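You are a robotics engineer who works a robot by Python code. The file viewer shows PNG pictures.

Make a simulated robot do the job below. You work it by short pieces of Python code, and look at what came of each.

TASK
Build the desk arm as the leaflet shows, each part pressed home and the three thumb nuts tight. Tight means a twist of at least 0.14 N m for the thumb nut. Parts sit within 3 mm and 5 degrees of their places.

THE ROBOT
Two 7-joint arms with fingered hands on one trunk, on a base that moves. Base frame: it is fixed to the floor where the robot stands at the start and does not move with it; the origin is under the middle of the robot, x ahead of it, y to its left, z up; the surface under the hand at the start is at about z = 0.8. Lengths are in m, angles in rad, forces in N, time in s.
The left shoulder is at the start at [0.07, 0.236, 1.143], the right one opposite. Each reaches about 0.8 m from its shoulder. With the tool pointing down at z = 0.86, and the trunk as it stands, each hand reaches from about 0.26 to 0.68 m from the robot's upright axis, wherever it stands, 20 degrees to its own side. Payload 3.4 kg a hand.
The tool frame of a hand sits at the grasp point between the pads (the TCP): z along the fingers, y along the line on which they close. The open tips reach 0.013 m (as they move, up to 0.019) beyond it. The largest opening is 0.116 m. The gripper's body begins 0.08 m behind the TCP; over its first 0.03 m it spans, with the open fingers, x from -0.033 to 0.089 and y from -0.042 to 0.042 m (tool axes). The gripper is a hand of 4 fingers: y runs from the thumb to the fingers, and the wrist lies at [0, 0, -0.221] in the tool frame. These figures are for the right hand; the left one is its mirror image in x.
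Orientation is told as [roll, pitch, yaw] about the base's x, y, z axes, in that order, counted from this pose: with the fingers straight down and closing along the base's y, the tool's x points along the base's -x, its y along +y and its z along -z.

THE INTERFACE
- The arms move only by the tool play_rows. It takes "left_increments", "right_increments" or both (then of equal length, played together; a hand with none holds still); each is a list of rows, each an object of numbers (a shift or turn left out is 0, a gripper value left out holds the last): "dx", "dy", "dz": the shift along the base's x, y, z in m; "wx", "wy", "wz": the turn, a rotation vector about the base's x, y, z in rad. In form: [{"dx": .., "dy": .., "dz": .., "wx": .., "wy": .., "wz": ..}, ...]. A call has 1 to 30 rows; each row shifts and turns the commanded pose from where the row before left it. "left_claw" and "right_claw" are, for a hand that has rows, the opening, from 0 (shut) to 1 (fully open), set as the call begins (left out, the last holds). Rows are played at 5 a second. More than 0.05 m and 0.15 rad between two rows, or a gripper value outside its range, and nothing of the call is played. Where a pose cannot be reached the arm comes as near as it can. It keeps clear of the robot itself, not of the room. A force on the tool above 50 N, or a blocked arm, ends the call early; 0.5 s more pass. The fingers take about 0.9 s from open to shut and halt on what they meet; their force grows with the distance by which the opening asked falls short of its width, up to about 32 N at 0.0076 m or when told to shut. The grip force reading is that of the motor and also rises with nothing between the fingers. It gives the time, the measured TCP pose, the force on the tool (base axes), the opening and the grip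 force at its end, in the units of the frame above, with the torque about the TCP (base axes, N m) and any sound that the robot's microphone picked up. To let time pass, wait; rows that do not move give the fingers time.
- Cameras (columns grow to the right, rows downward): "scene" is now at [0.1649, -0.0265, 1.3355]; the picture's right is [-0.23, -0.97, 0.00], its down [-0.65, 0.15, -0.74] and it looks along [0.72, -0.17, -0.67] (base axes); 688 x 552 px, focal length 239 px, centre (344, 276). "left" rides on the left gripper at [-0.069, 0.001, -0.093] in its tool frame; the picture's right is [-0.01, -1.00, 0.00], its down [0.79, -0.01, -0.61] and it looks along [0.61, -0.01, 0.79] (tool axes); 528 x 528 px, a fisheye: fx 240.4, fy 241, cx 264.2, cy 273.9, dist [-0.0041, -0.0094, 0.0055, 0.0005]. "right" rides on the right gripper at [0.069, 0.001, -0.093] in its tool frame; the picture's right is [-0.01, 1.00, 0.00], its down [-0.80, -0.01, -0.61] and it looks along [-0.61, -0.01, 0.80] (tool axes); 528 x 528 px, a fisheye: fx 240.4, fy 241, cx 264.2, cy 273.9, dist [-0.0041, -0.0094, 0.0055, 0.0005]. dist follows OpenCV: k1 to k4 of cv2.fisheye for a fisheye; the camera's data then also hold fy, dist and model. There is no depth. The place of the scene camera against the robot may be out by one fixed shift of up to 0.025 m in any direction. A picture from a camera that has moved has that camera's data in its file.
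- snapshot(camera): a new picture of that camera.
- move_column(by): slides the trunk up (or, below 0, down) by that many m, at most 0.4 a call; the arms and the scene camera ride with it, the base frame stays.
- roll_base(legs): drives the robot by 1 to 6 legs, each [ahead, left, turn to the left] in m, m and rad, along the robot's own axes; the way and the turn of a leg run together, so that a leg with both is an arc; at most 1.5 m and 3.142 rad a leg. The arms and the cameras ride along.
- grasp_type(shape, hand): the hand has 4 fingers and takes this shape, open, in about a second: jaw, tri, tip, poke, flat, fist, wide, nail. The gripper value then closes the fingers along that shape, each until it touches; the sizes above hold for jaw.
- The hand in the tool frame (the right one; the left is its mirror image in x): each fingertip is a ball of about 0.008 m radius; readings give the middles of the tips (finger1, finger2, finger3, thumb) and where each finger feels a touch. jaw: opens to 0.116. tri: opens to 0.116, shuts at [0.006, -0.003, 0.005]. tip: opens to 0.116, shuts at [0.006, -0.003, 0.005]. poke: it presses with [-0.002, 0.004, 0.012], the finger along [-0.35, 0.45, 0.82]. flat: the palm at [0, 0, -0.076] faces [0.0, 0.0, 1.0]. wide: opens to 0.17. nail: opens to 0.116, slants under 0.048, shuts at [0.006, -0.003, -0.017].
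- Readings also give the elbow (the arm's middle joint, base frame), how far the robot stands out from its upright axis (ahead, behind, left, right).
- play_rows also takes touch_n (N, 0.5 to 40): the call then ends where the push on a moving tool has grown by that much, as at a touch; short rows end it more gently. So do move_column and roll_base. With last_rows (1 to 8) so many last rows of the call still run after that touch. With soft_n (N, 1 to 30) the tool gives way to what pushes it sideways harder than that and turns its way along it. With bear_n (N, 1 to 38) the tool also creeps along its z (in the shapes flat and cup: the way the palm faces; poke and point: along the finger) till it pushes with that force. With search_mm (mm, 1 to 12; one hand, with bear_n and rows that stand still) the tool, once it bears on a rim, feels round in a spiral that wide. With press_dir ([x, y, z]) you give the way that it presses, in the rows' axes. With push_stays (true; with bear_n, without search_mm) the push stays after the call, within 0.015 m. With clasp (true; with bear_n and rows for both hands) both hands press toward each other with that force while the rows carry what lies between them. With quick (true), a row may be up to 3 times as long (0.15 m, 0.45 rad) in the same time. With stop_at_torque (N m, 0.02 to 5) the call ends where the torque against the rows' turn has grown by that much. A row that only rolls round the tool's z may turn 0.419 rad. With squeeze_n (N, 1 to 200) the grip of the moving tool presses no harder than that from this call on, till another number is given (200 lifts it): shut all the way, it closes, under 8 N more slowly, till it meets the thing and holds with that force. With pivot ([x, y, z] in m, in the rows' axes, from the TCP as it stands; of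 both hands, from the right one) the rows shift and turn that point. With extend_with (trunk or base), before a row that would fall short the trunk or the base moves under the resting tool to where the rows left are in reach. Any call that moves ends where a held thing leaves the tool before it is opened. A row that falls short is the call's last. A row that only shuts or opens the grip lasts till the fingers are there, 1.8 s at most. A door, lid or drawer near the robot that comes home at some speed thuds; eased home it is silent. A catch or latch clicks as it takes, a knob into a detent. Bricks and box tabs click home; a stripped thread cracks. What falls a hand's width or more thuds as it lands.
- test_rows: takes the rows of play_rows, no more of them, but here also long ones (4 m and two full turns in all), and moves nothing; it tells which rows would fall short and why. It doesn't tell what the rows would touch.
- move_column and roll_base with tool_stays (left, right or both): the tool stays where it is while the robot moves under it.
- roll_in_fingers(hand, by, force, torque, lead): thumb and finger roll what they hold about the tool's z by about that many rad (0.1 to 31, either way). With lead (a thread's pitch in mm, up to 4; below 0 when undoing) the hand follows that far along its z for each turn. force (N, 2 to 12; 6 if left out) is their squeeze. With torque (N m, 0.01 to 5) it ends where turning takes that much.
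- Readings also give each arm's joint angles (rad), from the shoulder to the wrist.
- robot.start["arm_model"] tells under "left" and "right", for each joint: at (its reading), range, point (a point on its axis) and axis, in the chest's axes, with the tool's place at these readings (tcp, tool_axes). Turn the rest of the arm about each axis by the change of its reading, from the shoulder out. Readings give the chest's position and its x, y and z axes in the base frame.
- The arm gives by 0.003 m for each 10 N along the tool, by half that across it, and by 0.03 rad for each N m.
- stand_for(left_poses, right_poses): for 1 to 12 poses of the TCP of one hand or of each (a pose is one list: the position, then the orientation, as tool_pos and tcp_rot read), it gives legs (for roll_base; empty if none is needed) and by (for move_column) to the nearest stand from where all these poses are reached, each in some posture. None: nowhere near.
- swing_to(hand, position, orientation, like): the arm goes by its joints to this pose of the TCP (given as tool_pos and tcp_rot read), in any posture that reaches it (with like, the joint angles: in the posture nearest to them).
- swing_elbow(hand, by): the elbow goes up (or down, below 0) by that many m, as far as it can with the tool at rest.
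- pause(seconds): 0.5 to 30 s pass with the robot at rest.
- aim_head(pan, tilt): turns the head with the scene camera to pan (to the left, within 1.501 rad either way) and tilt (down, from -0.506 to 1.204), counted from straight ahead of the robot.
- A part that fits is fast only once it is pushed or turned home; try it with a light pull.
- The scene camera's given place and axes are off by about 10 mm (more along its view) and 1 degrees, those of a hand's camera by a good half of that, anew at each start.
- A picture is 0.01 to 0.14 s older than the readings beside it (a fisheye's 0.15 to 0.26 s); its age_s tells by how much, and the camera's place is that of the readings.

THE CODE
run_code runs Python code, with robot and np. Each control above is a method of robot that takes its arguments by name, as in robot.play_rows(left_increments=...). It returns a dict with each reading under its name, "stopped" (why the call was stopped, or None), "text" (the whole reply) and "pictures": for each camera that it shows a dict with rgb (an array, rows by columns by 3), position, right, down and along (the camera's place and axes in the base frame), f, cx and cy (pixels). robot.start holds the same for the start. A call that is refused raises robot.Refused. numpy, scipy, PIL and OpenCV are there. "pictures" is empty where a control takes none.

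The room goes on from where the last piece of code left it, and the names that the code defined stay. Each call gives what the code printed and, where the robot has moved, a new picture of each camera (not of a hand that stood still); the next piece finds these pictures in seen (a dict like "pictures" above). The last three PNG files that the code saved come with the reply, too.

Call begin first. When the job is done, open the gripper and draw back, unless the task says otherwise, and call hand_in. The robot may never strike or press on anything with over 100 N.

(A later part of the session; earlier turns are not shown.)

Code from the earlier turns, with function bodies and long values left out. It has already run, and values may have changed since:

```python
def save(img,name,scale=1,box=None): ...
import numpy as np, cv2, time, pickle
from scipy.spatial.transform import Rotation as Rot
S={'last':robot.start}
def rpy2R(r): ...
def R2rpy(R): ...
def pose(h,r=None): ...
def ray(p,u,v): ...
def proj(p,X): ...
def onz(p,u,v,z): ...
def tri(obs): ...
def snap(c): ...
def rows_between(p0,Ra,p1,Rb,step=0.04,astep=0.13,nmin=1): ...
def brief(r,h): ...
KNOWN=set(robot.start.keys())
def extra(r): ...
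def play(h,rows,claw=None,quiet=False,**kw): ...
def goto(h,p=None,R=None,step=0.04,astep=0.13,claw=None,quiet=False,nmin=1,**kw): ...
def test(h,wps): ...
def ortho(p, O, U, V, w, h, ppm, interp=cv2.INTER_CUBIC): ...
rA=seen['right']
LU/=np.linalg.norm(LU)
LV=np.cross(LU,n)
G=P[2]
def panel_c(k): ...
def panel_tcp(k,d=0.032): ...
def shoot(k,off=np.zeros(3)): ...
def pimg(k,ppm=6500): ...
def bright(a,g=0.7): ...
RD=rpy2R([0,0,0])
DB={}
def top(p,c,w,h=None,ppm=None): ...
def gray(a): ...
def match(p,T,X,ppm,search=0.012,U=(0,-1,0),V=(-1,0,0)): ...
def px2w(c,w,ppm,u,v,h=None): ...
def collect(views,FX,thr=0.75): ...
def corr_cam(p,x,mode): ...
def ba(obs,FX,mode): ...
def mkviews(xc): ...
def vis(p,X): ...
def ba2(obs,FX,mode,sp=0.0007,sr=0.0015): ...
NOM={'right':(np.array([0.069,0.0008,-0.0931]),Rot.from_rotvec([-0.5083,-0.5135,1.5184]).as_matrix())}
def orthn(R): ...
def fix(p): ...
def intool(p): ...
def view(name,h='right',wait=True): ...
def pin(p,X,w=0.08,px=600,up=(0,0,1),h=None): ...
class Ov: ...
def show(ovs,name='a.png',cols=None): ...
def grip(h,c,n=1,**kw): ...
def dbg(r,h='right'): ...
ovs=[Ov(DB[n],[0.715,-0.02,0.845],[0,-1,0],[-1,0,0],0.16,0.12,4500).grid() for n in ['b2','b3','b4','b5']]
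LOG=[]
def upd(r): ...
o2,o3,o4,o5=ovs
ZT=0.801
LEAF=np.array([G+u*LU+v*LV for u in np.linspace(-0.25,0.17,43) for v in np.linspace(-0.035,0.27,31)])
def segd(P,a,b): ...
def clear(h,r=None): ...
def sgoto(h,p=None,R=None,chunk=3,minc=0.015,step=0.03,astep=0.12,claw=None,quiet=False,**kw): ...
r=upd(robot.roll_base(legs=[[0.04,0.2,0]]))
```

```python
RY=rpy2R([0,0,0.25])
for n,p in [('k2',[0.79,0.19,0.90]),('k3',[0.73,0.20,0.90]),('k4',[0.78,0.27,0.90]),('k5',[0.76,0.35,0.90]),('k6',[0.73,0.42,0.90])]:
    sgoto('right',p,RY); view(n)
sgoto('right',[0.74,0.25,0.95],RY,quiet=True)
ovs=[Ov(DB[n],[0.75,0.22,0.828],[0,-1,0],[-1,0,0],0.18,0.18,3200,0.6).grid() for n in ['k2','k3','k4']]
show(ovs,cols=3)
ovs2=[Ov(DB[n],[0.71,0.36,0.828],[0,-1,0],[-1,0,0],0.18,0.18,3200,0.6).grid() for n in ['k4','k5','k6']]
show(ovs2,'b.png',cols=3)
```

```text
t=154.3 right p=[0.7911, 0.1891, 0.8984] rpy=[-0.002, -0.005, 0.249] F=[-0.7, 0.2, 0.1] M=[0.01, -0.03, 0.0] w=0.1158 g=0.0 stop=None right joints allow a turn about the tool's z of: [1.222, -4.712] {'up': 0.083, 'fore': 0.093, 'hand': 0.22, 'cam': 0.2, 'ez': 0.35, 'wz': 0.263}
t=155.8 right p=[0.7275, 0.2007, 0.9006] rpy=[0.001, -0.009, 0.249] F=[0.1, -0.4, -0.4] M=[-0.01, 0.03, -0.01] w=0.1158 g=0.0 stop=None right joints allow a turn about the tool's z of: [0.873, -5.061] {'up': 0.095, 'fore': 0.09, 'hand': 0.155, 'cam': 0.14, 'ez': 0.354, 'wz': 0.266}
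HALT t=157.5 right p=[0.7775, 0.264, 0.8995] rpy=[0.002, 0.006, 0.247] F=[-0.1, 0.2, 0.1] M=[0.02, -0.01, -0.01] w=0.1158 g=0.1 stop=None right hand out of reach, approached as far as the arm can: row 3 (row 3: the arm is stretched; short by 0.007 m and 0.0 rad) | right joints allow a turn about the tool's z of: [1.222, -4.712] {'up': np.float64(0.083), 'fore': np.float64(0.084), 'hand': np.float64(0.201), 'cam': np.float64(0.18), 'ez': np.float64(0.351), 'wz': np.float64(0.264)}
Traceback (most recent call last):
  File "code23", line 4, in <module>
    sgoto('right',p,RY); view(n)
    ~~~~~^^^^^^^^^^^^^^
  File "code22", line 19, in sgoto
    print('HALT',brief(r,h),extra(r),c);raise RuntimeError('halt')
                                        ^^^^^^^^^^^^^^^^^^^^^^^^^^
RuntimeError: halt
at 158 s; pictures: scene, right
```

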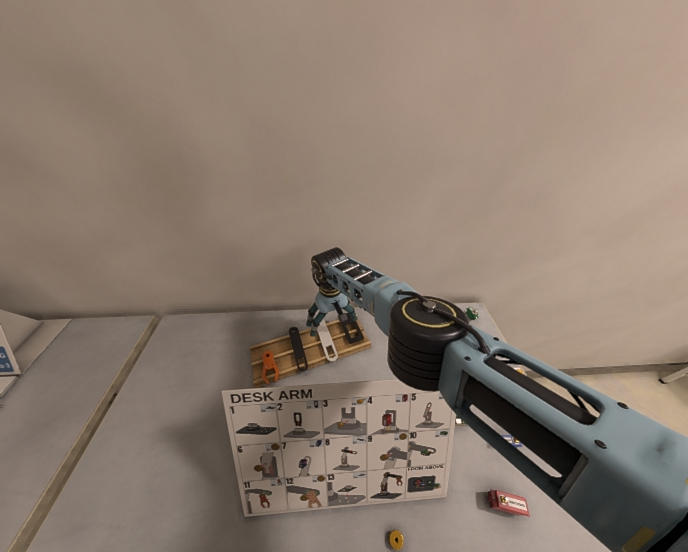

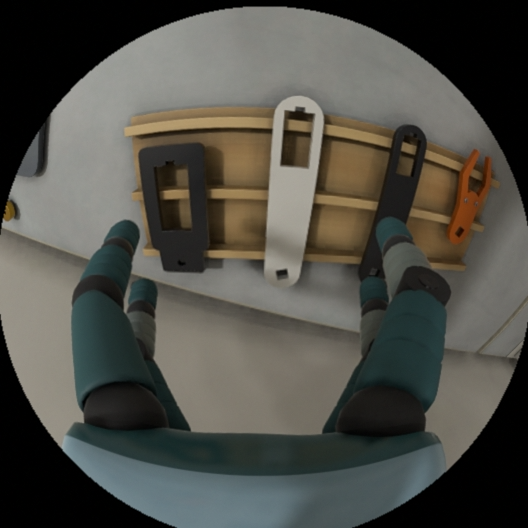

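```python
view('k4')
ovs=[Ov(DB[n],[0.757,0.185,0.828],[0,-1,0],[-1,0,0],0.10,0.135,5400,0.55).grid() for n in ['k2','k3','k4']]
show(ovs,cols=3)
ovs2=[Ov(DB[n],[0.735,0.275,0.828],[0,-1,0],[-1,0,0],0.09,0.16,5400,0.8).grid() for n in ['k2','k3','k4']]
show(ovs2,'b.png',cols=3)
```

```text
at 158 s; pictures: scene, a.png, b.png
```

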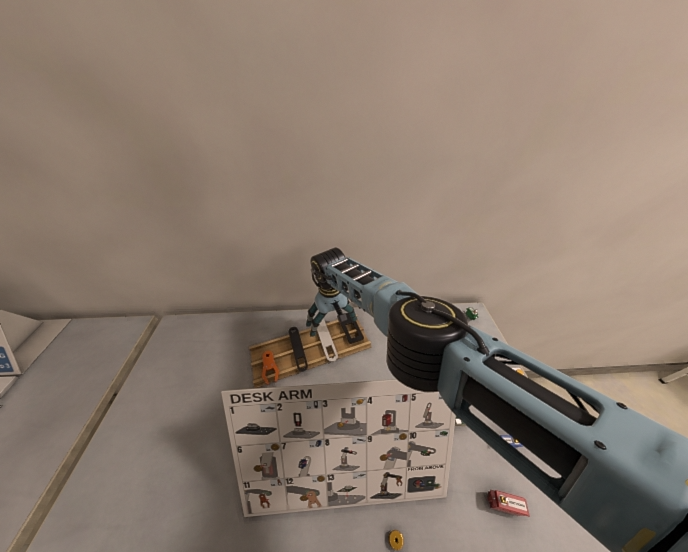

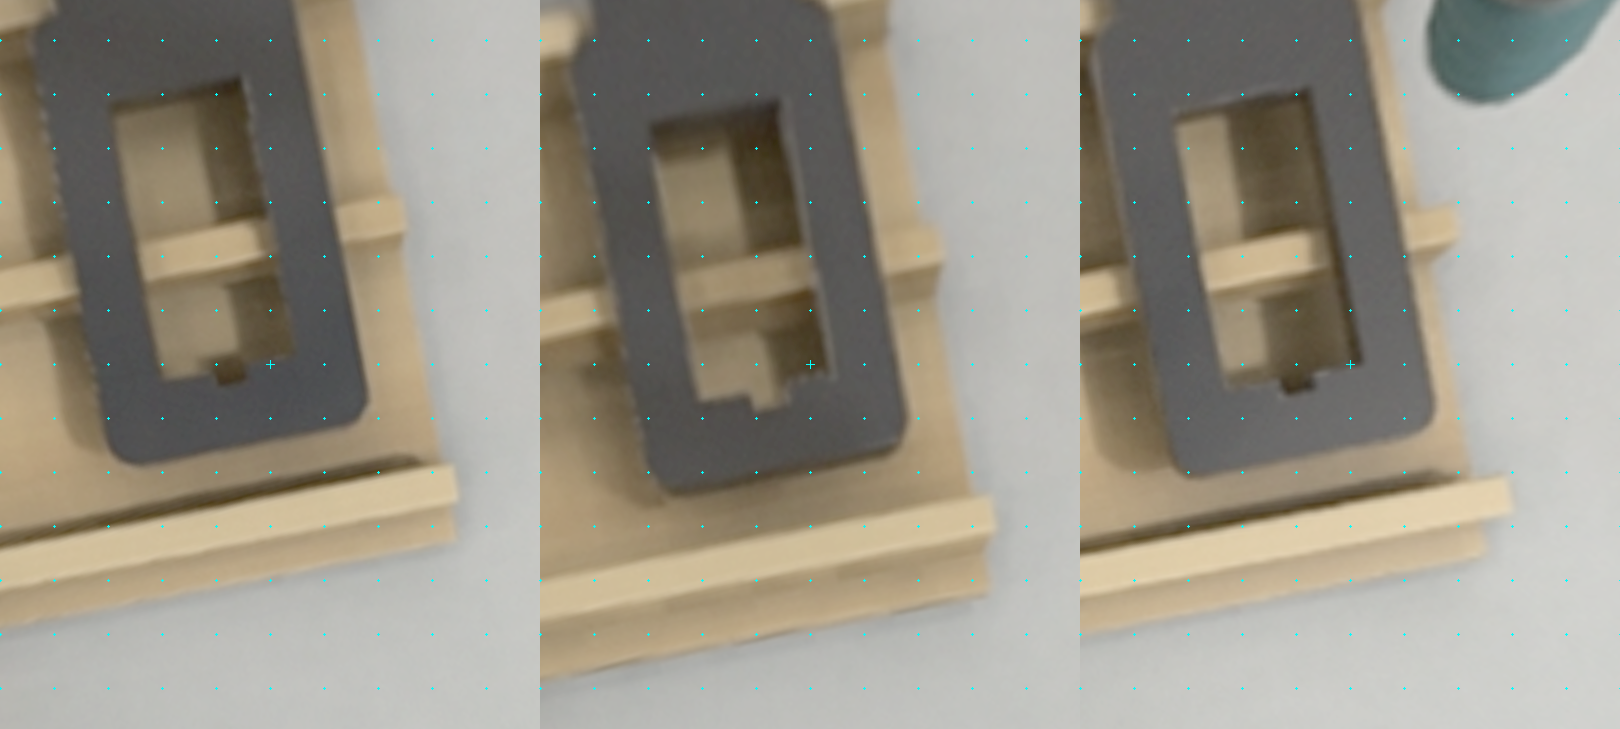

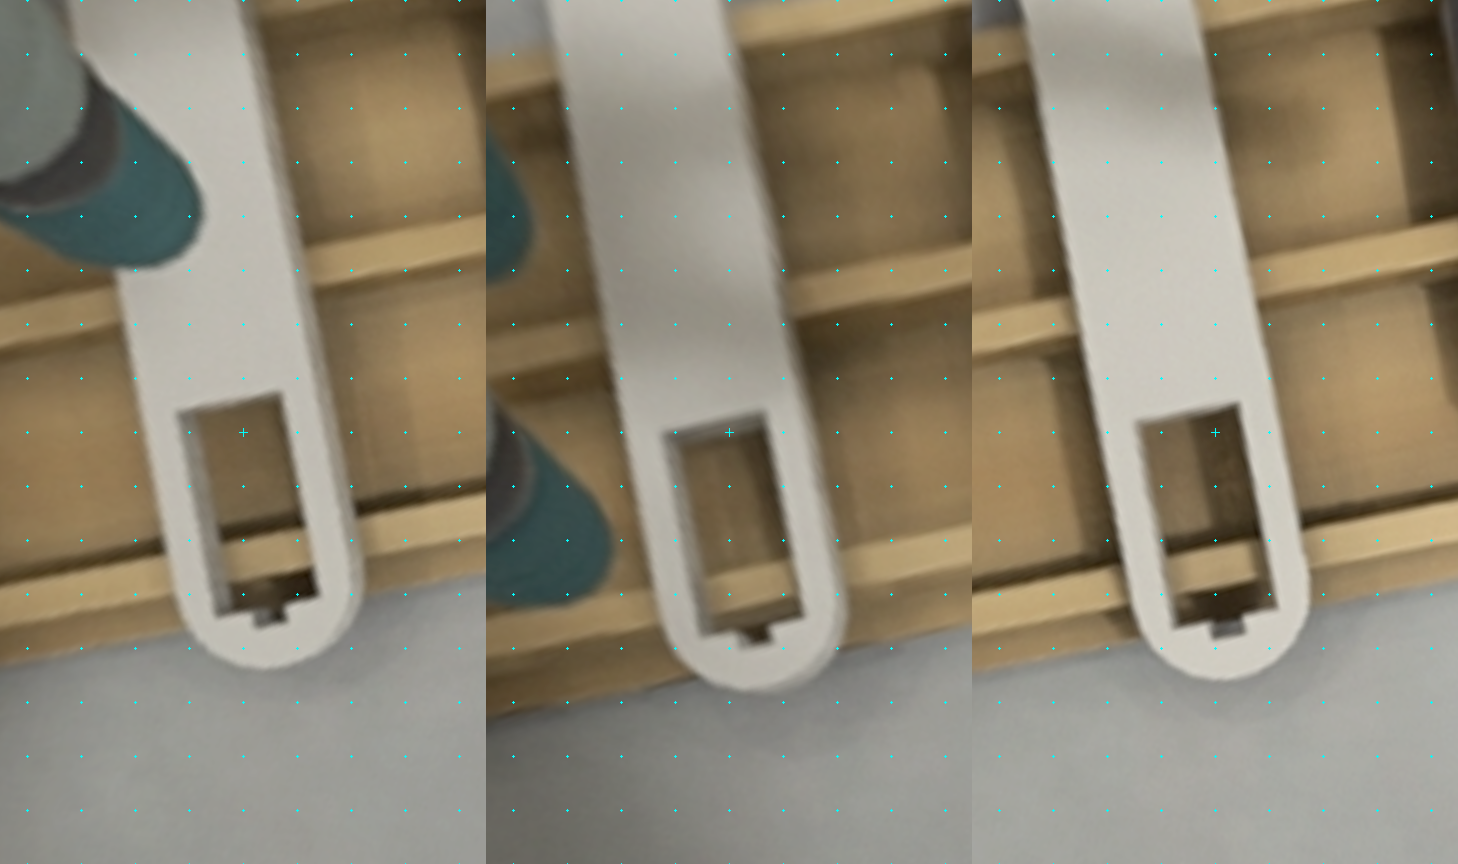

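```python
a,b,c_=ovs
print('post win',tri([a.uv(110,101),b.uv(650-540,122),c_.uv(1172-1080,111)]),tri([a.uv(243,76),b.uv(782-540,99),c_.uv(1310-1080,88)]),tri([a.uv(162,381),b.uv(699-540,403),c_.uv(1223-1080,391)]))
print('rail',tri([a.uv(455,465),b.uv(990-540,497),c_.uv(1506-1080,478)]),tri([a.uv(403,199),b.uv(936-540,229),c_.uv(1453-1080,208)]))
print('board',tri([a.uv(456,540),b.uv(990-540,592),c_.uv(1487-1080,556)]))
a,b,c_=ovs2
print('white win',tri([a.uv(177,411),b.uv(662-486,432),c_.uv(1136-972,422)]),tri([a.uv(282,392),b.uv(765-486,411),c_.uv(1240-972,403)]),tri([a.uv(318,596),b.uv(805-486,616),c_.uv(1277-972,608)]))
```

```text
post win (array([0.8093, 0.2163, 0.8195]), [0.0007, 0.0002, 0.0005]) (array([0.8129, 0.1903, 0.8212]), [0.0011, 0.0005, 0.0007]) (array([0.7548, 0.2065, 0.8193]), [0.0007, 0.0002, 0.0006])
rail (array([0.7387, 0.1486, 0.8144]), [0.0009, 0.0003, 0.0007]) (array([0.7923, 0.1593, 0.8146]), [0.0005, 0.0005, 0.0004])
board (array([0.7235, 0.1463, 0.8031]), [0.0011, 0.0005, 0.0007])
white win (array([0.7386, 0.2917, 0.8209]), [0.001, 0.0004, 0.0007]) (array([0.7423, 0.2715, 0.8213]), [0.0009, 0.0003, 0.0008]) (array([0.7028, 0.2643, 0.8211]), [0.0011, 0.0003, 0.0008])
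at 158 s; pictures: none, as the robot has not moved
```

```python
def axes(yaw):
    f=np.array([np.cos(yaw),np.sin(yaw),0]);r=np.array([np.sin(yaw),-np.cos(yaw),0]);return f,r
def topv(n,c,yaw,w,h,ppm,gam=0.7,g=0.01):
    f,r=axes(yaw);o=Ov(DB[n],c,r,-f,w,h,ppm,gam)
    return o.grid(g) if g else o
ovs=[topv(n,[0.79,0.20,0.8205],0.185,0.07,0.14,6500,0.55) for n in ['k2','k3','k4']]
show(ovs)
ovs2=[topv(n,[0.775,0.29,0.8205],0.185,0.06,0.19,5400,0.9) for n in ['k1','k3','k4']]
ovs2+=[topv(n,[0.76,0.385,0.8205],0.185,0.06,0.19,5400,0.6) for n in ['k4']]+[topv(n,[0.72,0.465,0.8205],0.185,0.06,0.19,5400,0.8) for n in ['k4']]
show(ovs2,'b.png')
```

```text
at 158 s; pictures: a.png, b.png
```

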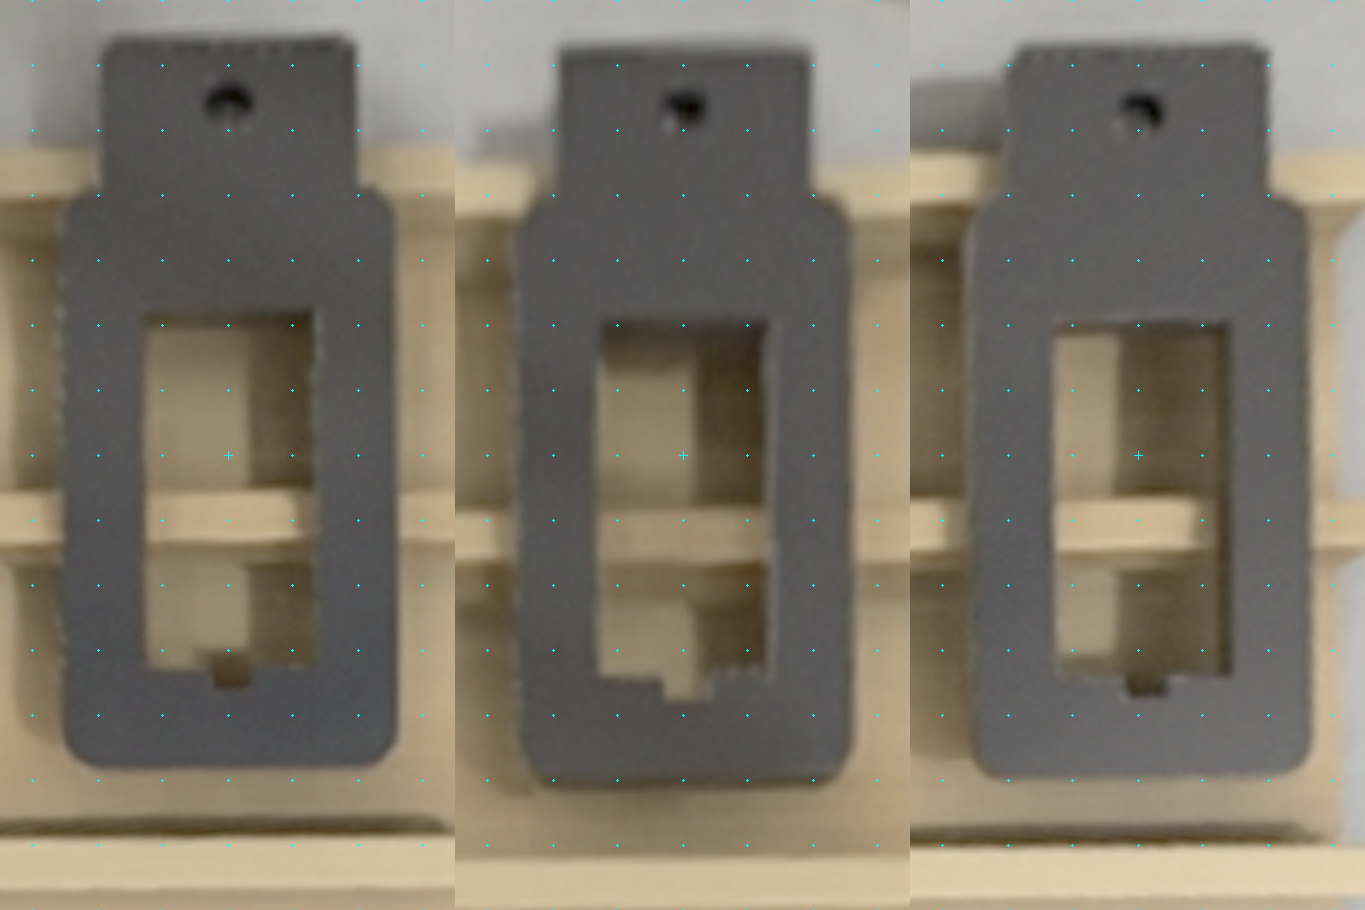

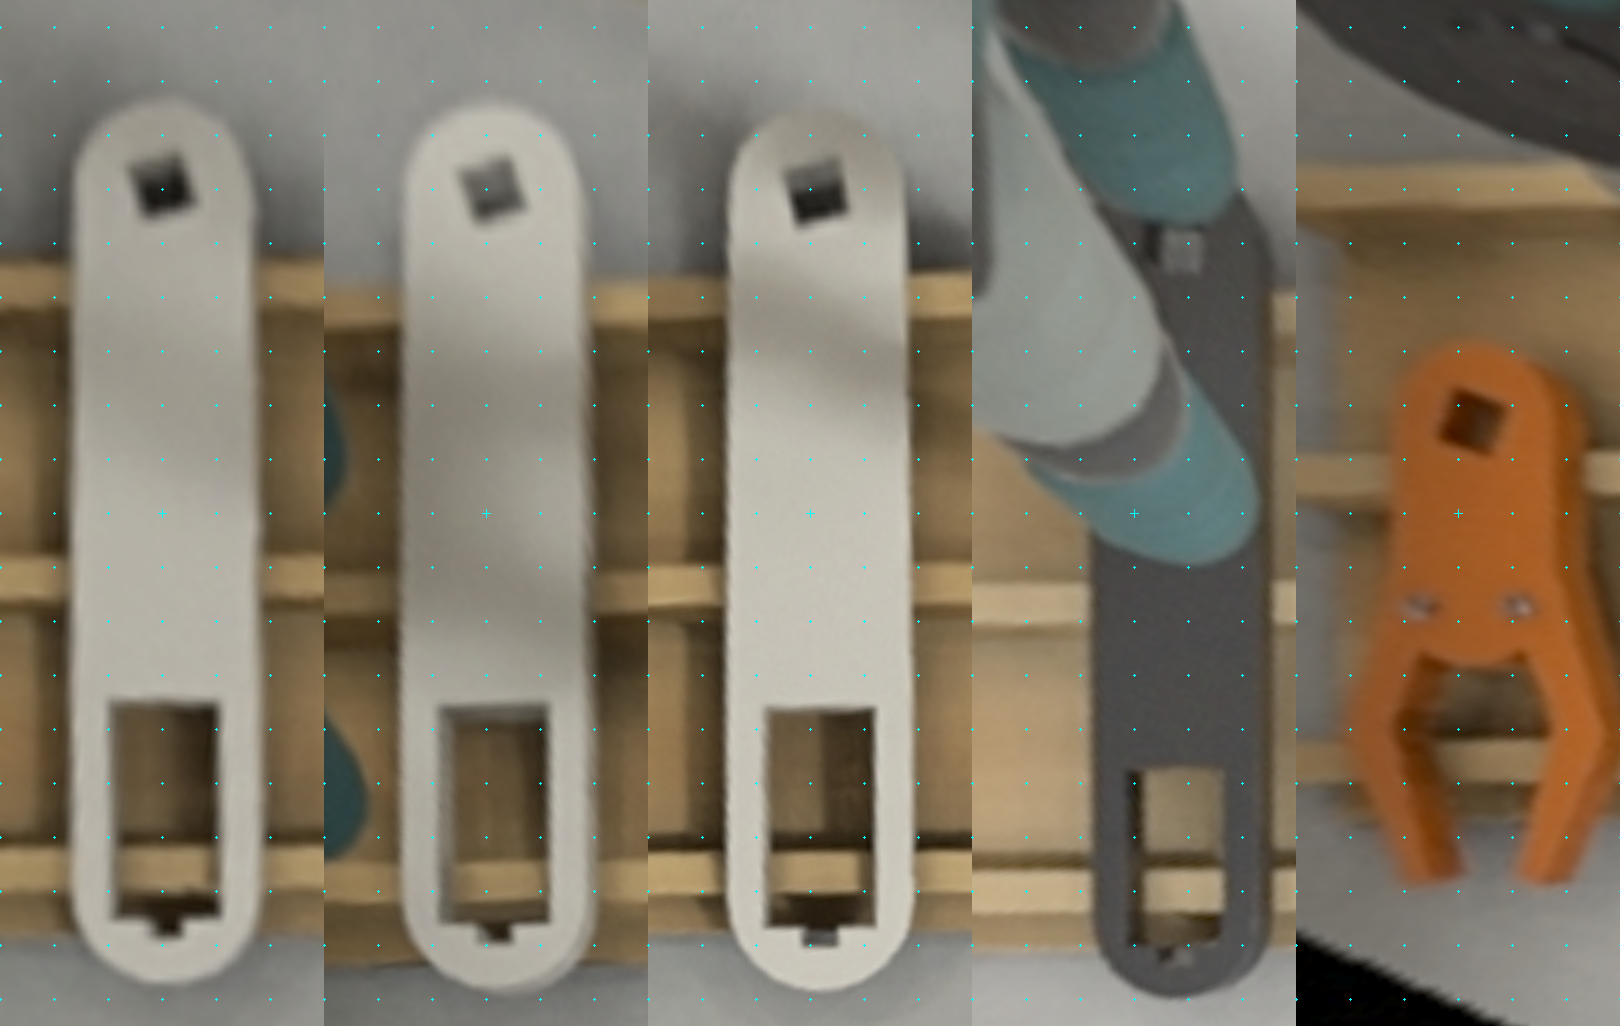

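```python
print('edge',[onz(rA,u,v,0.801) for u,v in [(264,135),(400,160),(120,138)]])
pl=DB['lb']; o=pin(pl,[0.0,0,0.9],1.1,900)
# column front corners at the base top / mid height, assuming half width from symmetric pair
for uv in [(434,430),(525,470),(437,715),(525,795)]:
    print(uv,[o.on(*uv,[x,0,0],np.array([1.,0,0])) for x in [0.0,-0.04,-0.08]])
print('wall',onz(DB['k1'],300,266,0.801),onz(DB['k1'],300,280,0.801))
r=robot.stand_for(right_poses=[[0.7817,0.1981,0.823,0,0,0.185]]);print(r)
```

```text
edge [array([0.2676, 0.1948, 0.801 ]), array([0.2867, 0.4031, 0.801 ]), array([ 0.2434, -0.022 ,  0.801 ])]
(434, 430) [array([ 0.    , -0.0267,  0.9182]), array([-0.04  , -0.0654,  0.8894]), array([-0.08  , -0.1042,  0.8606])]
(525, 470) [array([0.    , 0.1121, 0.917 ]), array([-0.04  ,  0.0847,  0.8881]), array([-0.08  ,  0.0572,  0.8592])]
(437, 715) [array([ 0.    , -0.029 ,  0.3886]), array([-0.04  , -0.0679,  0.3168]), array([-0.08  , -0.1068,  0.245 ])]
(525, 795) [array([0.    , 0.1519, 0.3662]), array([-0.04  ,  0.1277,  0.2926]), array([-0.08  ,  0.1035,  0.219 ])]
wall [0.9007 0.2596 0.801 ] [0.9275 0.262  0.801 ]
{'stopped': None, 'text': 'legs: [[0.075, 0.075, 0.0]]\nby: -0.2', 'legs': [[0.075, 0.075, 0.0]], 'by': -0.2, 'pictures': {}}
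at 158 s; pictures: scene
```

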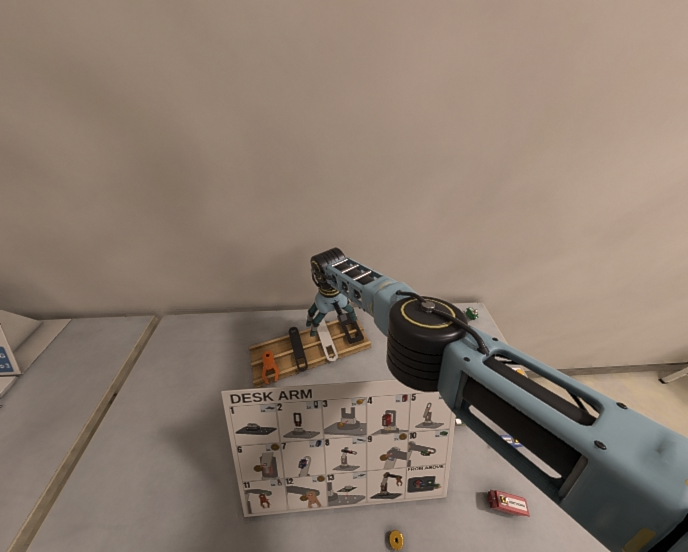

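```python
sgoto('right',[0.68,0.15,0.97],rpy2R([0,0,0.185]),quiet=True)
r=upd(robot.roll_base(legs=[[0.07,0.05,0]])); print(r['robot x, y, heading'],r['stopped'],extra(r),pose('right')[0])
Rg=rpy2R([0,0,0.185]); f,rt=axes(0.185)
Pg=np.array([0.7817,0.1981,0.823])
sgoto('right',Pg+[0,0,0.05],Rg,claw=0.60)
p=view('g1')
o=topv('g1',[0.79,0.20,0.8205],0.185,0.12,0.14,5000,0.55)
for t in p['tips']:
    X=p['fp']+p['fR']@t;X[2]=0.8205;o.ball(X)
show([o]); print(p['fp'],R2rpy(p['fR']))
```

```text
[0.2584, 0.3571, -0.0] None  [0.7456 0.1977 0.9716]
t=164.4 right p=[0.7836, 0.1982, 0.8742] rpy=[0.0, 0.003, 0.188] F=[0.0, 0.0, 0.1] M=[-0.02, 0.01, 0.0] w=0.0694 g=0.0 stop=None right joints allow a turn about the tool's z of: [0.873, -5.061] {'up': 0.096, 'fore': 0.109, 'hand': 0.213, 'cam': 0.201, 'ez': 0.347, 'wz': 0.239}
[0.783  0.1976 0.8738] [-0.0007  0.0009  0.1869]
at 165 s; pictures: scene, right, left, a.png
```

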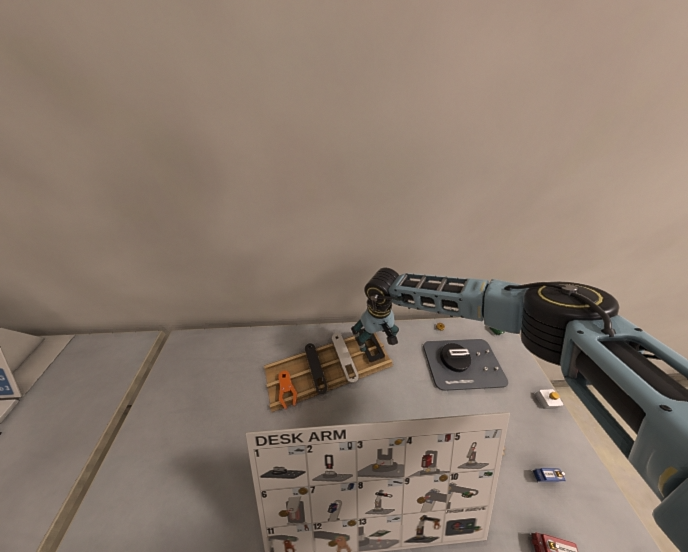

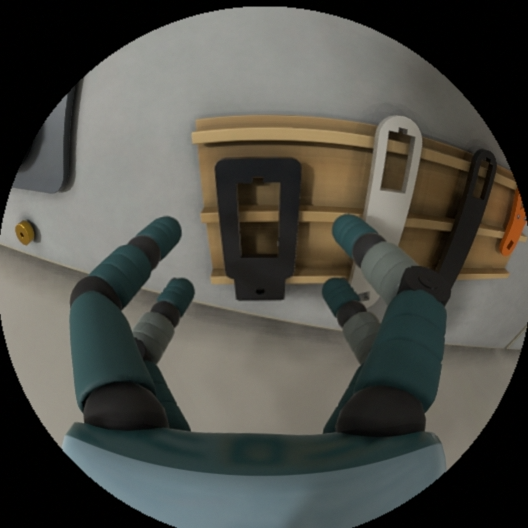

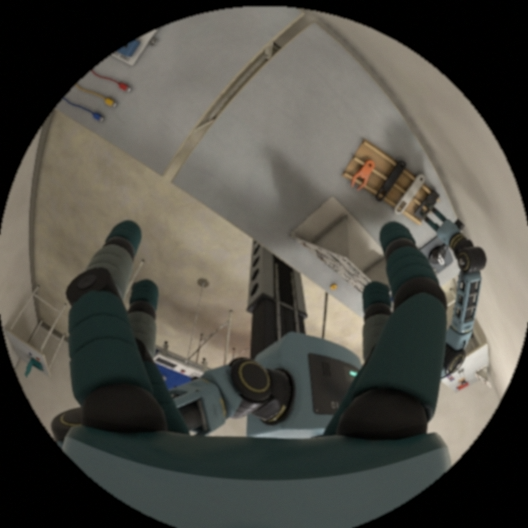

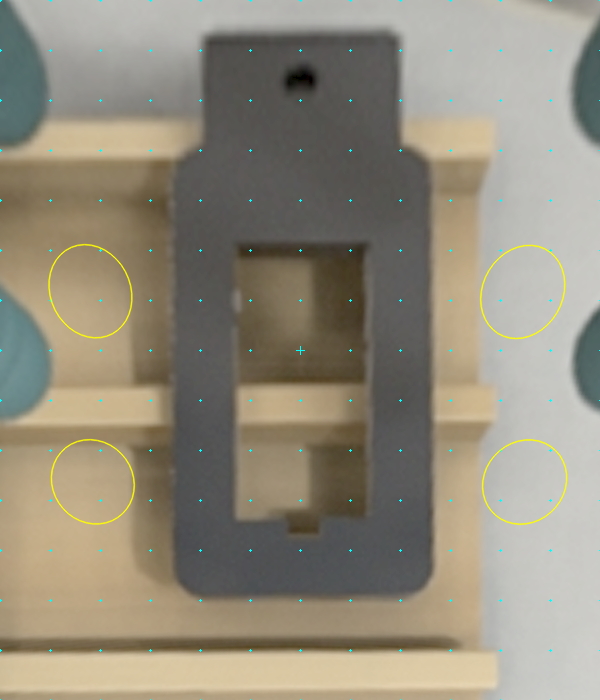

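```python
CMD={}
def reset_cmd(h): 
    p,R=pose(h); CMD[h]=[p,R,1]
def cmd(h): return CMD[h][0].copy(),CMD[h][1].copy()
def fuse_cmd(h,p,R,wgt=1):
    c=CMD[h];k=wgt/(c[2]+wgt)
    c[0]=c[0]+k*(p-c[0]);c[1]=Rot.from_rotvec(k*Rot.from_matrix(R@c[1].T).as_rotvec()).as_matrix()@c[1];c[2]=min(c[2]+wgt,5)
def play(h,rows,claw=None,quiet=False,**kw):
    r=None
    for i in range(0,len(rows),30):
        a={h+'_increments':rows[i:i+30]}
        if claw is not None: a[h+'_claw']=float(claw)
        r=upd(robot.play_rows(**a,**kw))
        c=CMD[h]
        piv=np.array(kw['pivot'],float) if 'pivot' in kw else None
        for q in rows[i:i+30]:
            dR=Rot.from_rotvec([q.get('wx',0),q.get('wy',0),q.get('wz',0)]).as_matrix()
            c[0]=c[0]+[q.get('dx',0),q.get('dy',0),q.get('dz',0)];c[1]=dR@c[1]
            if piv is not None: c[0]=c[0]+piv-dR@piv; piv=dR@piv
        special=any(k in kw for k in ['soft_n','bear_n','search_mm','extend_with'])
        if r['stopped'] or special or 'out of reach' in r['text']: reset_cmd(h)
        elif np.linalg.norm(r[h+'_wrist_force'])<2.5:
            if np.linalg.norm(pose(h)[0]-c[0])>0.005: print('cmd off',pose(h)[0]-c[0]); reset_cmd(h)
            else: fuse_cmd(h,*pose(h))
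        if r['stopped']: break
    if not quiet: print(brief(r,h),extra(r))
    return r
def goto(h,p=None,R=None,step=0.04,astep=0.13,claw=None,quiet=False,nmin=1,**kw):
    p0,Ra=cmd(h)
    if p is None:p=p0
    if R is None:R=Ra
    return play(h,rows_between(p0,Ra,p,R,step,astep,nmin),claw,quiet,**kw)
def sgoto(h,p=None,R=None,chunk=3,minc=0.015,step=0.03,astep=0.12,claw=None,quiet=False,**kw):
    p0,Ra=cmd(h)
    if p is None:p=p0
    if R is None:R=Ra
    rows=rows_between(p0,Ra,p,R,step,astep)
    for i in range(0,len(rows),chunk):
        r=play(h,rows[i:i+chunk],claw,True,**kw);c={k:float(v) for k,v in clear(h).items()}
        if r['stopped'] or min(c.values())<minc or 'out of reach' in r['text']:
            print('HALT',brief(r,h),extra(r),c);raise RuntimeError('halt')
    if not quiet: print(brief(r,h),extra(r),c)
    return r
def rel(h,d,**kw): return goto(h,cmd(h)[0]+np.asarray(d,float),None,**kw)
def roll(legs,**kw):
    r=upd(robot.roll_base(legs=legs,**kw)); reset_cmd('left');reset_cmd('right'); print('base',r['robot x, y, heading'],r['stopped'],extra(r)); return r
def column(by,**kw):
    r=upd(robot.move_column(by=by,**kw)); reset_cmd('left');reset_cmd('right'); print('chest',r['chest position'],r['stopped'],extra(r)); return r
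def extra(r):
    out=[]
    for l in r['text'].split('\n'):
        k=l.split(':')[0]
        if k not in KNOWN and not l.startswith('stopped in') : out.append(l.replace("joints allow a turn about the tool's z of",'zturn'))
    return ' | '.join(out)
reset_cmd('left');reset_cmd('right'); CMD['right'][:]=[p['fp'],p['fR'],2]
Pg=np.array([0.7817,0.1981,0.8228])
sgoto('right',Pg+[0,0,0.012],Rg,quiet=True,step=0.02)
goto('right',Pg,Rg,step=0.004,touch_n=4)
p=view('g2'); print(p['fp'],R2rpy(p['fR']),clear('right'))
r=grip('right',0.0,n=3,squeeze_n=20); print(r['right_fingertips'])
p=view('g3')
```

```text
t=166.9 right p=[0.784, 0.198, 0.8232] rpy=[0.0, 0.001, 0.188] F=[-0.1, 1.7, 0.5] M=[0.02, 0.01, -0.03] w=0.0694 g=0.0 stop=None right zturn: [0.873, -5.061]
[0.7831 0.1982 0.8232] [0.     0.0007 0.1873] {'up': np.float64(0.071), 'fore': np.float64(0.085), 'hand': np.float64(0.214), 'cam': np.float64(0.226), 'ez': np.float64(0.322), 'wz': np.float64(0.188)}
t=169.0 right p=[0.784, 0.1982, 0.8231] rpy=[0.0, 0.001, 0.188] F=[-0.3, 0.2, -1.4] M=[0.0, 0.0, 0.01] w=0.046 g=20.1 stop=None left_mean force: [0.02, -0.17, 0.0] | right_mean force: [-0.03, 0.05, -0.03] | right_touch: [[0.0186, 0.0262, 0.0043], [-0.017, 0.026, 0.0046], [-0.0194, -0.0256, 0.0034], [0.0183, -0.025, 0.004]] | right zturn: [0.873, -5.061]
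[[0.0196, 0.0317, 0.0054], [-0.0187, 0.0302, 0.004], [-0.0192, -0.0296, 0.0037], [0.0198, -0.0306, 0.0038]]
at 170 s; pictures: scene, right
```

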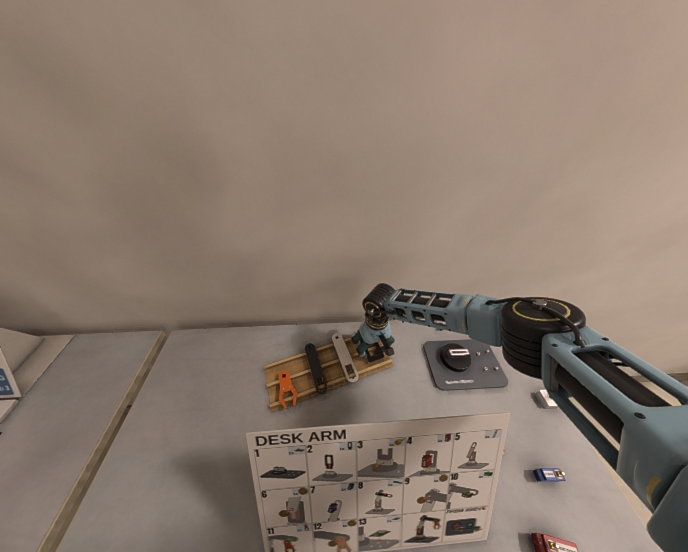

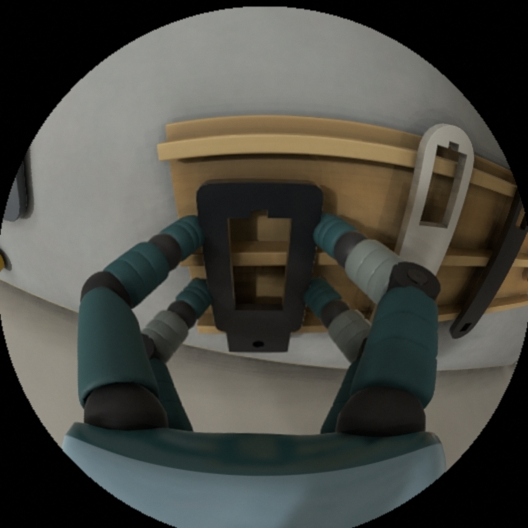

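```python
rel('right',[0,0,0.024],step=0.008)
sgoto('right',cmd('right')[0]+[-0.03,0,0.10]); p=view('h1'); print(S['last']['right_gripper_width'],extra(S['last']))
def toolv(n,c,w,h,ppm,gam=0.7,g=0.01):
    # view along tool z in tool coordinates: picture up = -x(tool), right = -y(tool)
    o=Ov(intool(DB[n]),c,[0,-1,0],[1,0,0],w,h,ppm,gam); return o.grid(g) if g else o
show([toolv(n,[-0.015,0,0.0022],0.08,0.13,6500,0.6) for n in ['g2','g3','h1']])
```

```text
t=170.7 right p=[0.7822, 0.1995, 0.846] rpy=[0.001, -0.001, 0.187] F=[1.3, 0.3, -0.4] M=[-0.02, 0.05, 0.0] w=0.046 g=20.2 stop=None right_touch: [[0.0192, 0.0268, 0.0052], [-0.0188, 0.0259, 0.0036], [-0.019, -0.0264, 0.0042], [0.0183, -0.0253, 0.0035]] | right zturn: [0.873, -5.061]
t=172.5 right p=[0.7519, 0.1991, 0.9481] rpy=[0.0, 0.0, 0.184] F=[0.3, -0.3, -0.5] M=[-0.02, -0.01, 0.03] w=0.0462 g=20.5 stop=None right_touch: [[0.019, 0.0275, 0.0048], [-0.0191, 0.026, 0.0042], [-0.0183, -0.0252, 0.0041], [0.0177, -0.0253, 0.0049]] | right zturn: [0.698, -5.236] {'up': 0.135, 'fore': 0.143, 'hand': 0.181, 'cam': 0.147, 'ez': 0.387, 'wz': 0.313}
0.0462 left_mean force: [0.07, -0.26, 0.25] | right_mean force: [-0.15, 0.14, -0.35] | right_touch: [[0.0189, 0.0271, 0.0055], [-0.0182, 0.0257, 0.0036], [-0.0187, -0.0258, 0.0042], [0.0181, -0.0247, 0.0036]]
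at 173 s; pictures: scene, right, a.png
```

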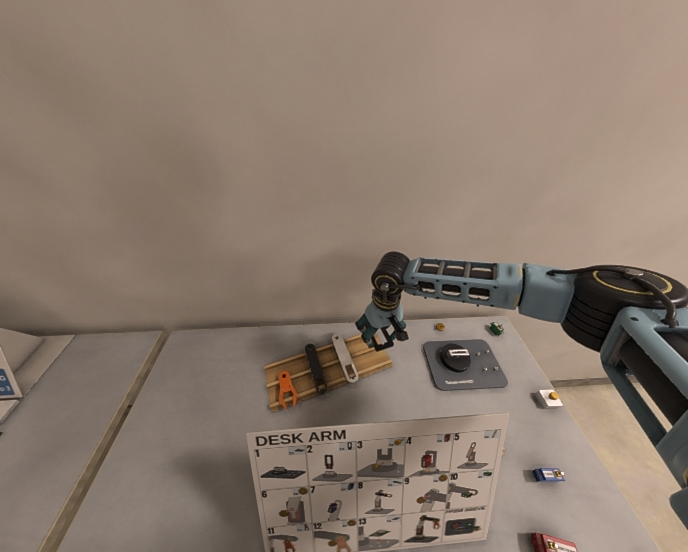

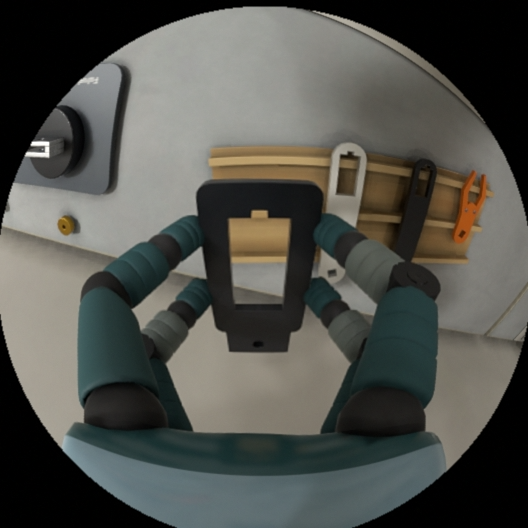

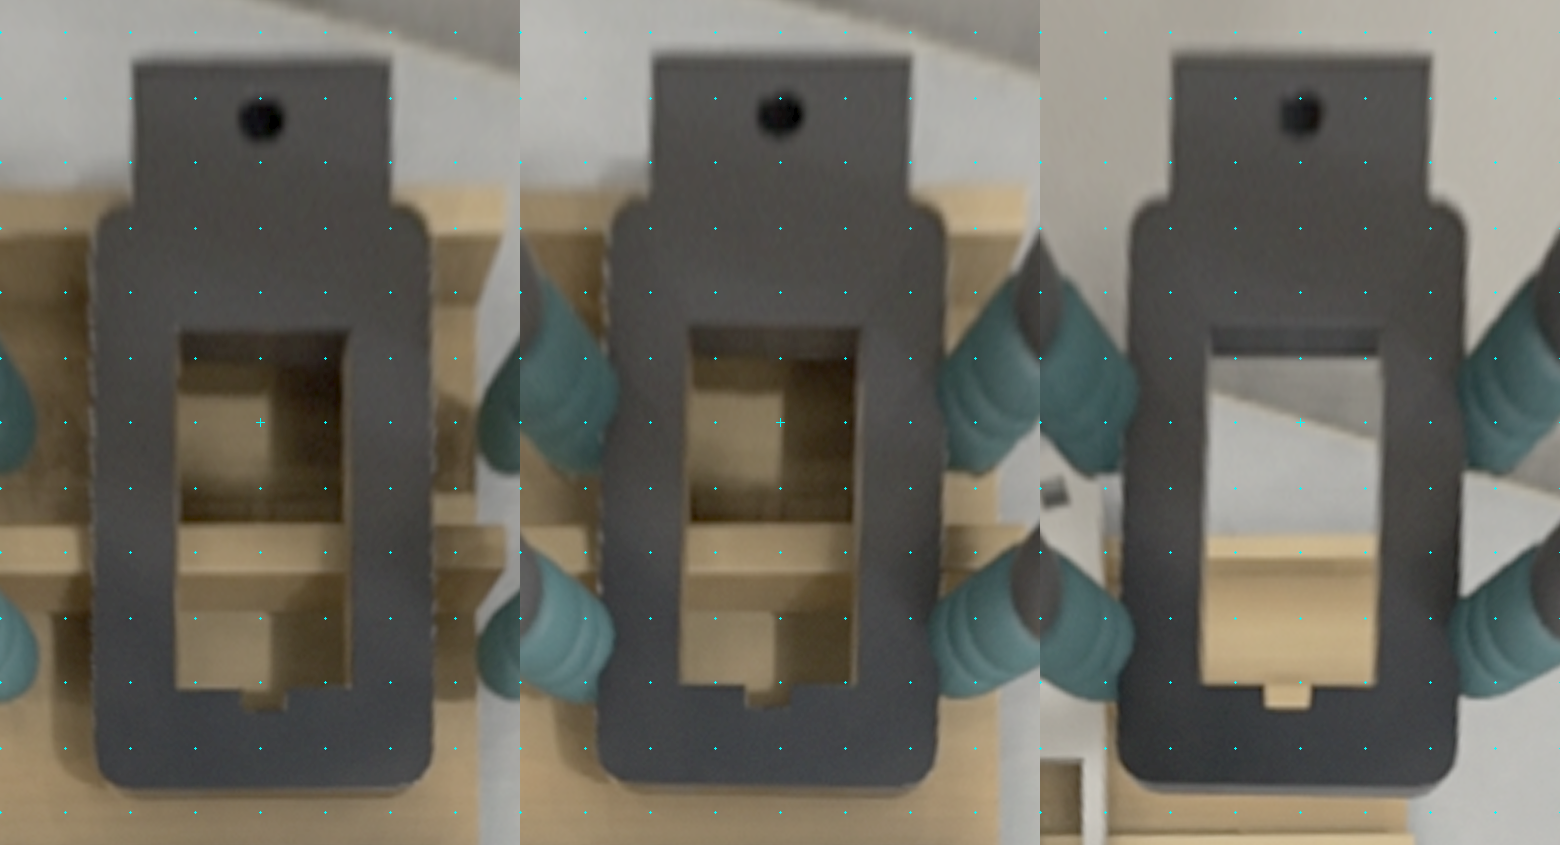

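```python
sgoto('right',[0.72,0.05,1.16],RD)
roll([[-0.08,-0.2,0],[-0.15,-0.08,0]])
print(pose('right')[0])
def RH(yaw,roll=0.0,pitch=0.0):
    # tool z horizontal along yaw (pitch>0: pointing down); roll 0: camera above; roll>0 clockwise seen from behind the hand
    f,r=axes(yaw);R=np.column_stack([[0,0,1.],r,f])
    return Rot.from_rotvec(-r*pitch).as_matrix()@R@Rot.from_euler('z',roll).as_matrix()
YB=-0.112
print(RH(YB),RH(YB,0,0.3)[:,2])
column(-0.12)
print(test('right',[([0.5,-0.17,1.0],rpy2R([0,0,1.5])),([0.5,-0.17,1.0],rpy2R([0,0,3.03])),([0.6,-0.12,1.02],RH(YB,0,0.7)),([0.68,-0.08,1.0],RH(YB)),([0.706,-0.04,0.9],RH(YB))]))
```

```text
t=176.4 right p=[0.7205, 0.0498, 1.1606] rpy=[0.003, -0.003, -0.003] F=[-0.5, 0.2, -0.2] M=[0.01, -0.02, -0.01] w=0.0462 g=20.1 stop=None right_touch: [[0.019, 0.027, 0.0046], [-0.0175, 0.026, 0.004], [-0.0183, -0.0261, 0.0035], [0.0182, -0.025, 0.0038]] | right zturn: [0.698, -5.236] {'up': 0.204, 'fore': 0.247, 'hand': 0.2, 'cam': 0.212, 'ez': 0.456, 'wz': 0.526}
base [0.0296, 0.0813, -0.001] None right_touch: [[0.0189, 0.0271, 0.0052], [-0.0196, 0.0259, 0.0036], [-0.0181, -0.0259, 0.0039], [0.0175, -0.0247, 0.0032]]
[ 0.491  -0.2291  1.1594]
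[[ 0.     -0.1118  0.9937]
 [ 0.     -0.9937 -0.1118]
 [ 1.      0.      0.    ]] [ 0.9494 -0.1068 -0.2955]
chest [0.0314, 0.081, 1.1884] None right_touch: [[0.0192, 0.0267, 0.0049], [-0.0186, 0.0261, 0.0043], [-0.0189, -0.0258, 0.0048], [0.0183, -0.025, 0.0042]]
right hand would fall short: row 4, 5 (row 4: joint 3, 5 at its end (1 is at the shoulder); short by 0.04 m and 0.314 rad; another posture of the arm reaches the last pose; with extend_with the robot looks for a place from which the rows are in reach)
right fingertips at the last pose, as now bent (base frame): [[0.707, -0.071, 0.918], [0.706, -0.071, 0.88], [0.713, -0.01, 0.88], [0.713, -0.01, 0.918]]
at 182 s; pictures: scene, right, left
```

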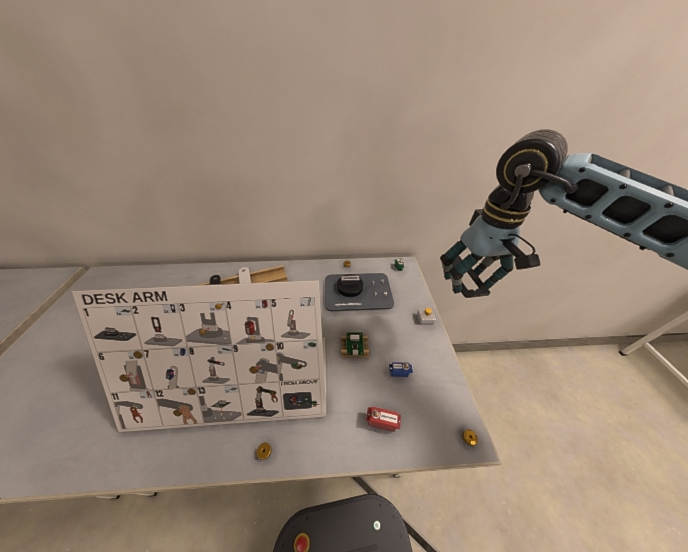

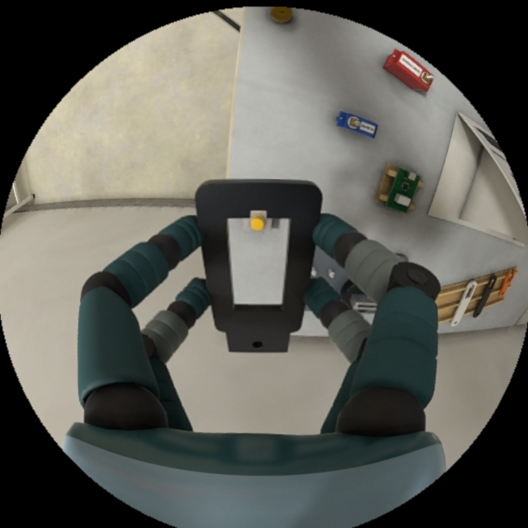

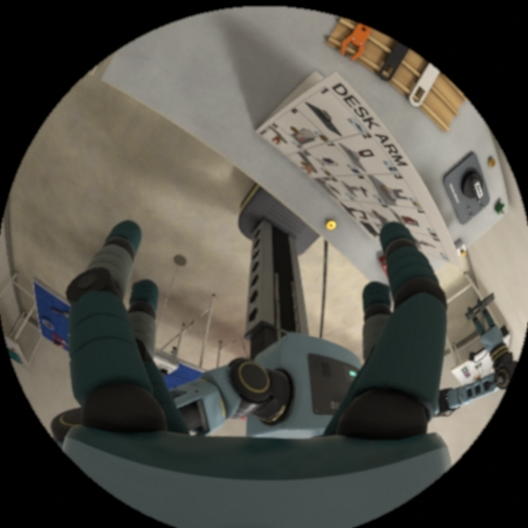

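```python
AM=robot.start['arm_model']
def chest(r=None):
    r=r or S['last'];return np.array(r['chest position']),orthn(np.array(r['chest axes']).T)
def fk(h,q,ch=None):
    m=AM[h];R=np.eye(3);t=np.zeros(3);pts=[];axs=[]
    for i in range(7):
        a=np.array(m['axis'][i]);a=a/np.linalg.norm(a);p=np.array(m['point'][i])
        pts.append(R@p+t);axs.append(R@a)
        Ri=Rot.from_rotvec(a*(q[i]-m['at'][i])).as_matrix();t=R@(p-Ri@p)+t;R=R@Ri
    cp,cR=ch or chest()
    return cp+cR@(R@np.array(m['tcp'])+t),cR@R@orthn(np.array(m['tool_axes']).T),np.array(pts)@cR.T+cp,np.array(axs)@cR.T
def qnow(h): return np.array(S['last'][h+'_joint angles'])
P_,R_,pts,_=fk('right',qnow('right'));print(P_-pose('right')[0],Rot.from_matrix(R_@pose('right')[1].T).as_rotvec(),pts[3],S['last']['right_elbow'],qnow('right'))
def ik(h,p,R,q0,ch=None,it=60):
    q=np.array(q0,float);rg=np.array(AM[h]['range'])
    for i in range(it):
        P,Rr,pts,axs=fk(h,q,ch);e=np.r_[np.asarray(p)-P,0.3*Rot.from_matrix(R@Rr.T).as_rotvec()]
        if np.linalg.norm(e)<1e-4: break
        J=np.vstack([np.cross(axs,P-pts).T,0.3*axs.T])
        dq=J.T@np.linalg.solve(J@J.T+1e-4*np.eye(6),e);dq*=min(1,0.4/np.abs(dq).max())
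        q=np.clip(q+dq,rg[:,0],rg[:,1])
    return q,np.linalg.norm(e)
def margin(h,q):
    rg=np.array(AM[h]['range']);return np.minimum(q-rg[:,0],rg[:,1]-q)
def sols(h,p,R,ch=None,n=40,seed=0):
    rg=np.array(AM[h]['range']);g=np.random.default_rng(seed);out=[]
    for i in range(n):
        q,e=ik(h,p,R,rg[:,0]+g.random(7)*(rg[:,1]-rg[:,0]),ch)
        if e<2e-4: out.append(q)
    return sorted(out,key=lambda q:-margin(h,q).min())
for q in sols('right',[0.706,-0.04,0.9],RH(YB))[:14]: print(np.round(q,2),'m',round(margin('right',q).min(),2),'elbow',fk('right',q)[2][3])
```

```text
[-0.0033  0.0004  0.0009] [ 0.0006 -0.      0.0015] [ 0.2337 -0.3932  1.2067] [0.2314, -0.3956, 1.2054] [ 1.682  1.15  -1.478  1.817 -1.478  1.745  2.248]
[ 0.65  0.31 -1.11  1.24  2.14  0.93  0.25] m 0.71 elbow [ 0.2696 -0.2136  0.9822]
[ 0.51  0.22 -0.87  1.24  1.98  0.81  0.16] m 0.62 elbow [ 0.2461 -0.1934  0.9603]
[ 0.75  0.34 -1.28  1.24  2.24  1.01  0.32] m 0.62 elbow [ 0.2846 -0.2219  0.9984]
[ 1.24  0.3  -2.07  1.24 -0.39 -1.27 -2.45] m 0.5 elbow [ 0.3472 -0.2112  1.088 ]
[ 1.13  0.34 -1.88  1.24 -0.52 -1.22 -2.55] m 0.45 elbow [ 0.3346 -0.2214  1.0661]
[ 1.28  0.27 -2.13  1.24 -0.35 -1.28 -2.41] m 0.43 elbow [ 0.3512 -0.2064  1.0958]
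[ 0.99  0.37 -1.66  1.24 -0.66 -1.15 -2.66] m 0.35 elbow [ 0.3179 -0.2272  1.0408]
[ 0.25 -0.39  0.04  1.24  0.83  0.22  0.36] m 0.02 elbow [ 0.1875 -0.0531  0.9495]
at 182 s; pictures: none, as the robot has not moved
```

```python
QA=np.array([0.75,0.4,-1.2,1.3,2.1,0.95,0.3])
QD=np.array([1.6,0.95,-1.3,1.7,-1.5,1.8,2.3])
def simswing(h,q1,pr=True):
    q0=qnow(h);P=[];E=[]
    for t in np.linspace(0,1,21):
        p,R,pts,_=fk(h,q0+(q1-q0)*t);P.append(p);E.append(pts[3])
    P=np.array(P);E=np.array(E)
    print('tcp min',P.min(0),'max',P.max(0),'elbow min',E.min(0),'max',E.max(0))
def swing(h,p,R,like,go=True):
    q,e=ik(h,p,R,like); print('q',np.round(q,2),'err',round(e,4),'margin',round(margin(h,q).min(),2)); simswing(h,q)
    if not go: return
    r=upd(robot.swing_to(hand=h,position=[float(x) for x in p],orientation=[float(x) for x in R2rpy(R)],like=[float(x) for x in q])); reset_cmd(h)
    print(brief(r,h),extra(r),r[h+'_joint angles']); return r
swing('right',[0.66,-0.2,1.05],RH(YB,0,0.15),QA,go=False)
```

```text
q [ 0.68  1.02 -0.89  2.    2.86  0.94 -0.19] err 0.0302 margin 0.0
tcp min [ 0.3468 -0.2286  1.0379] max [ 0.6627 -0.0281  1.3594] elbow min [ 0.2136 -0.3932  1.0749] max [ 0.2423 -0.3769  1.2067]
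at 182 s; pictures: none, as the robot has not moved
```

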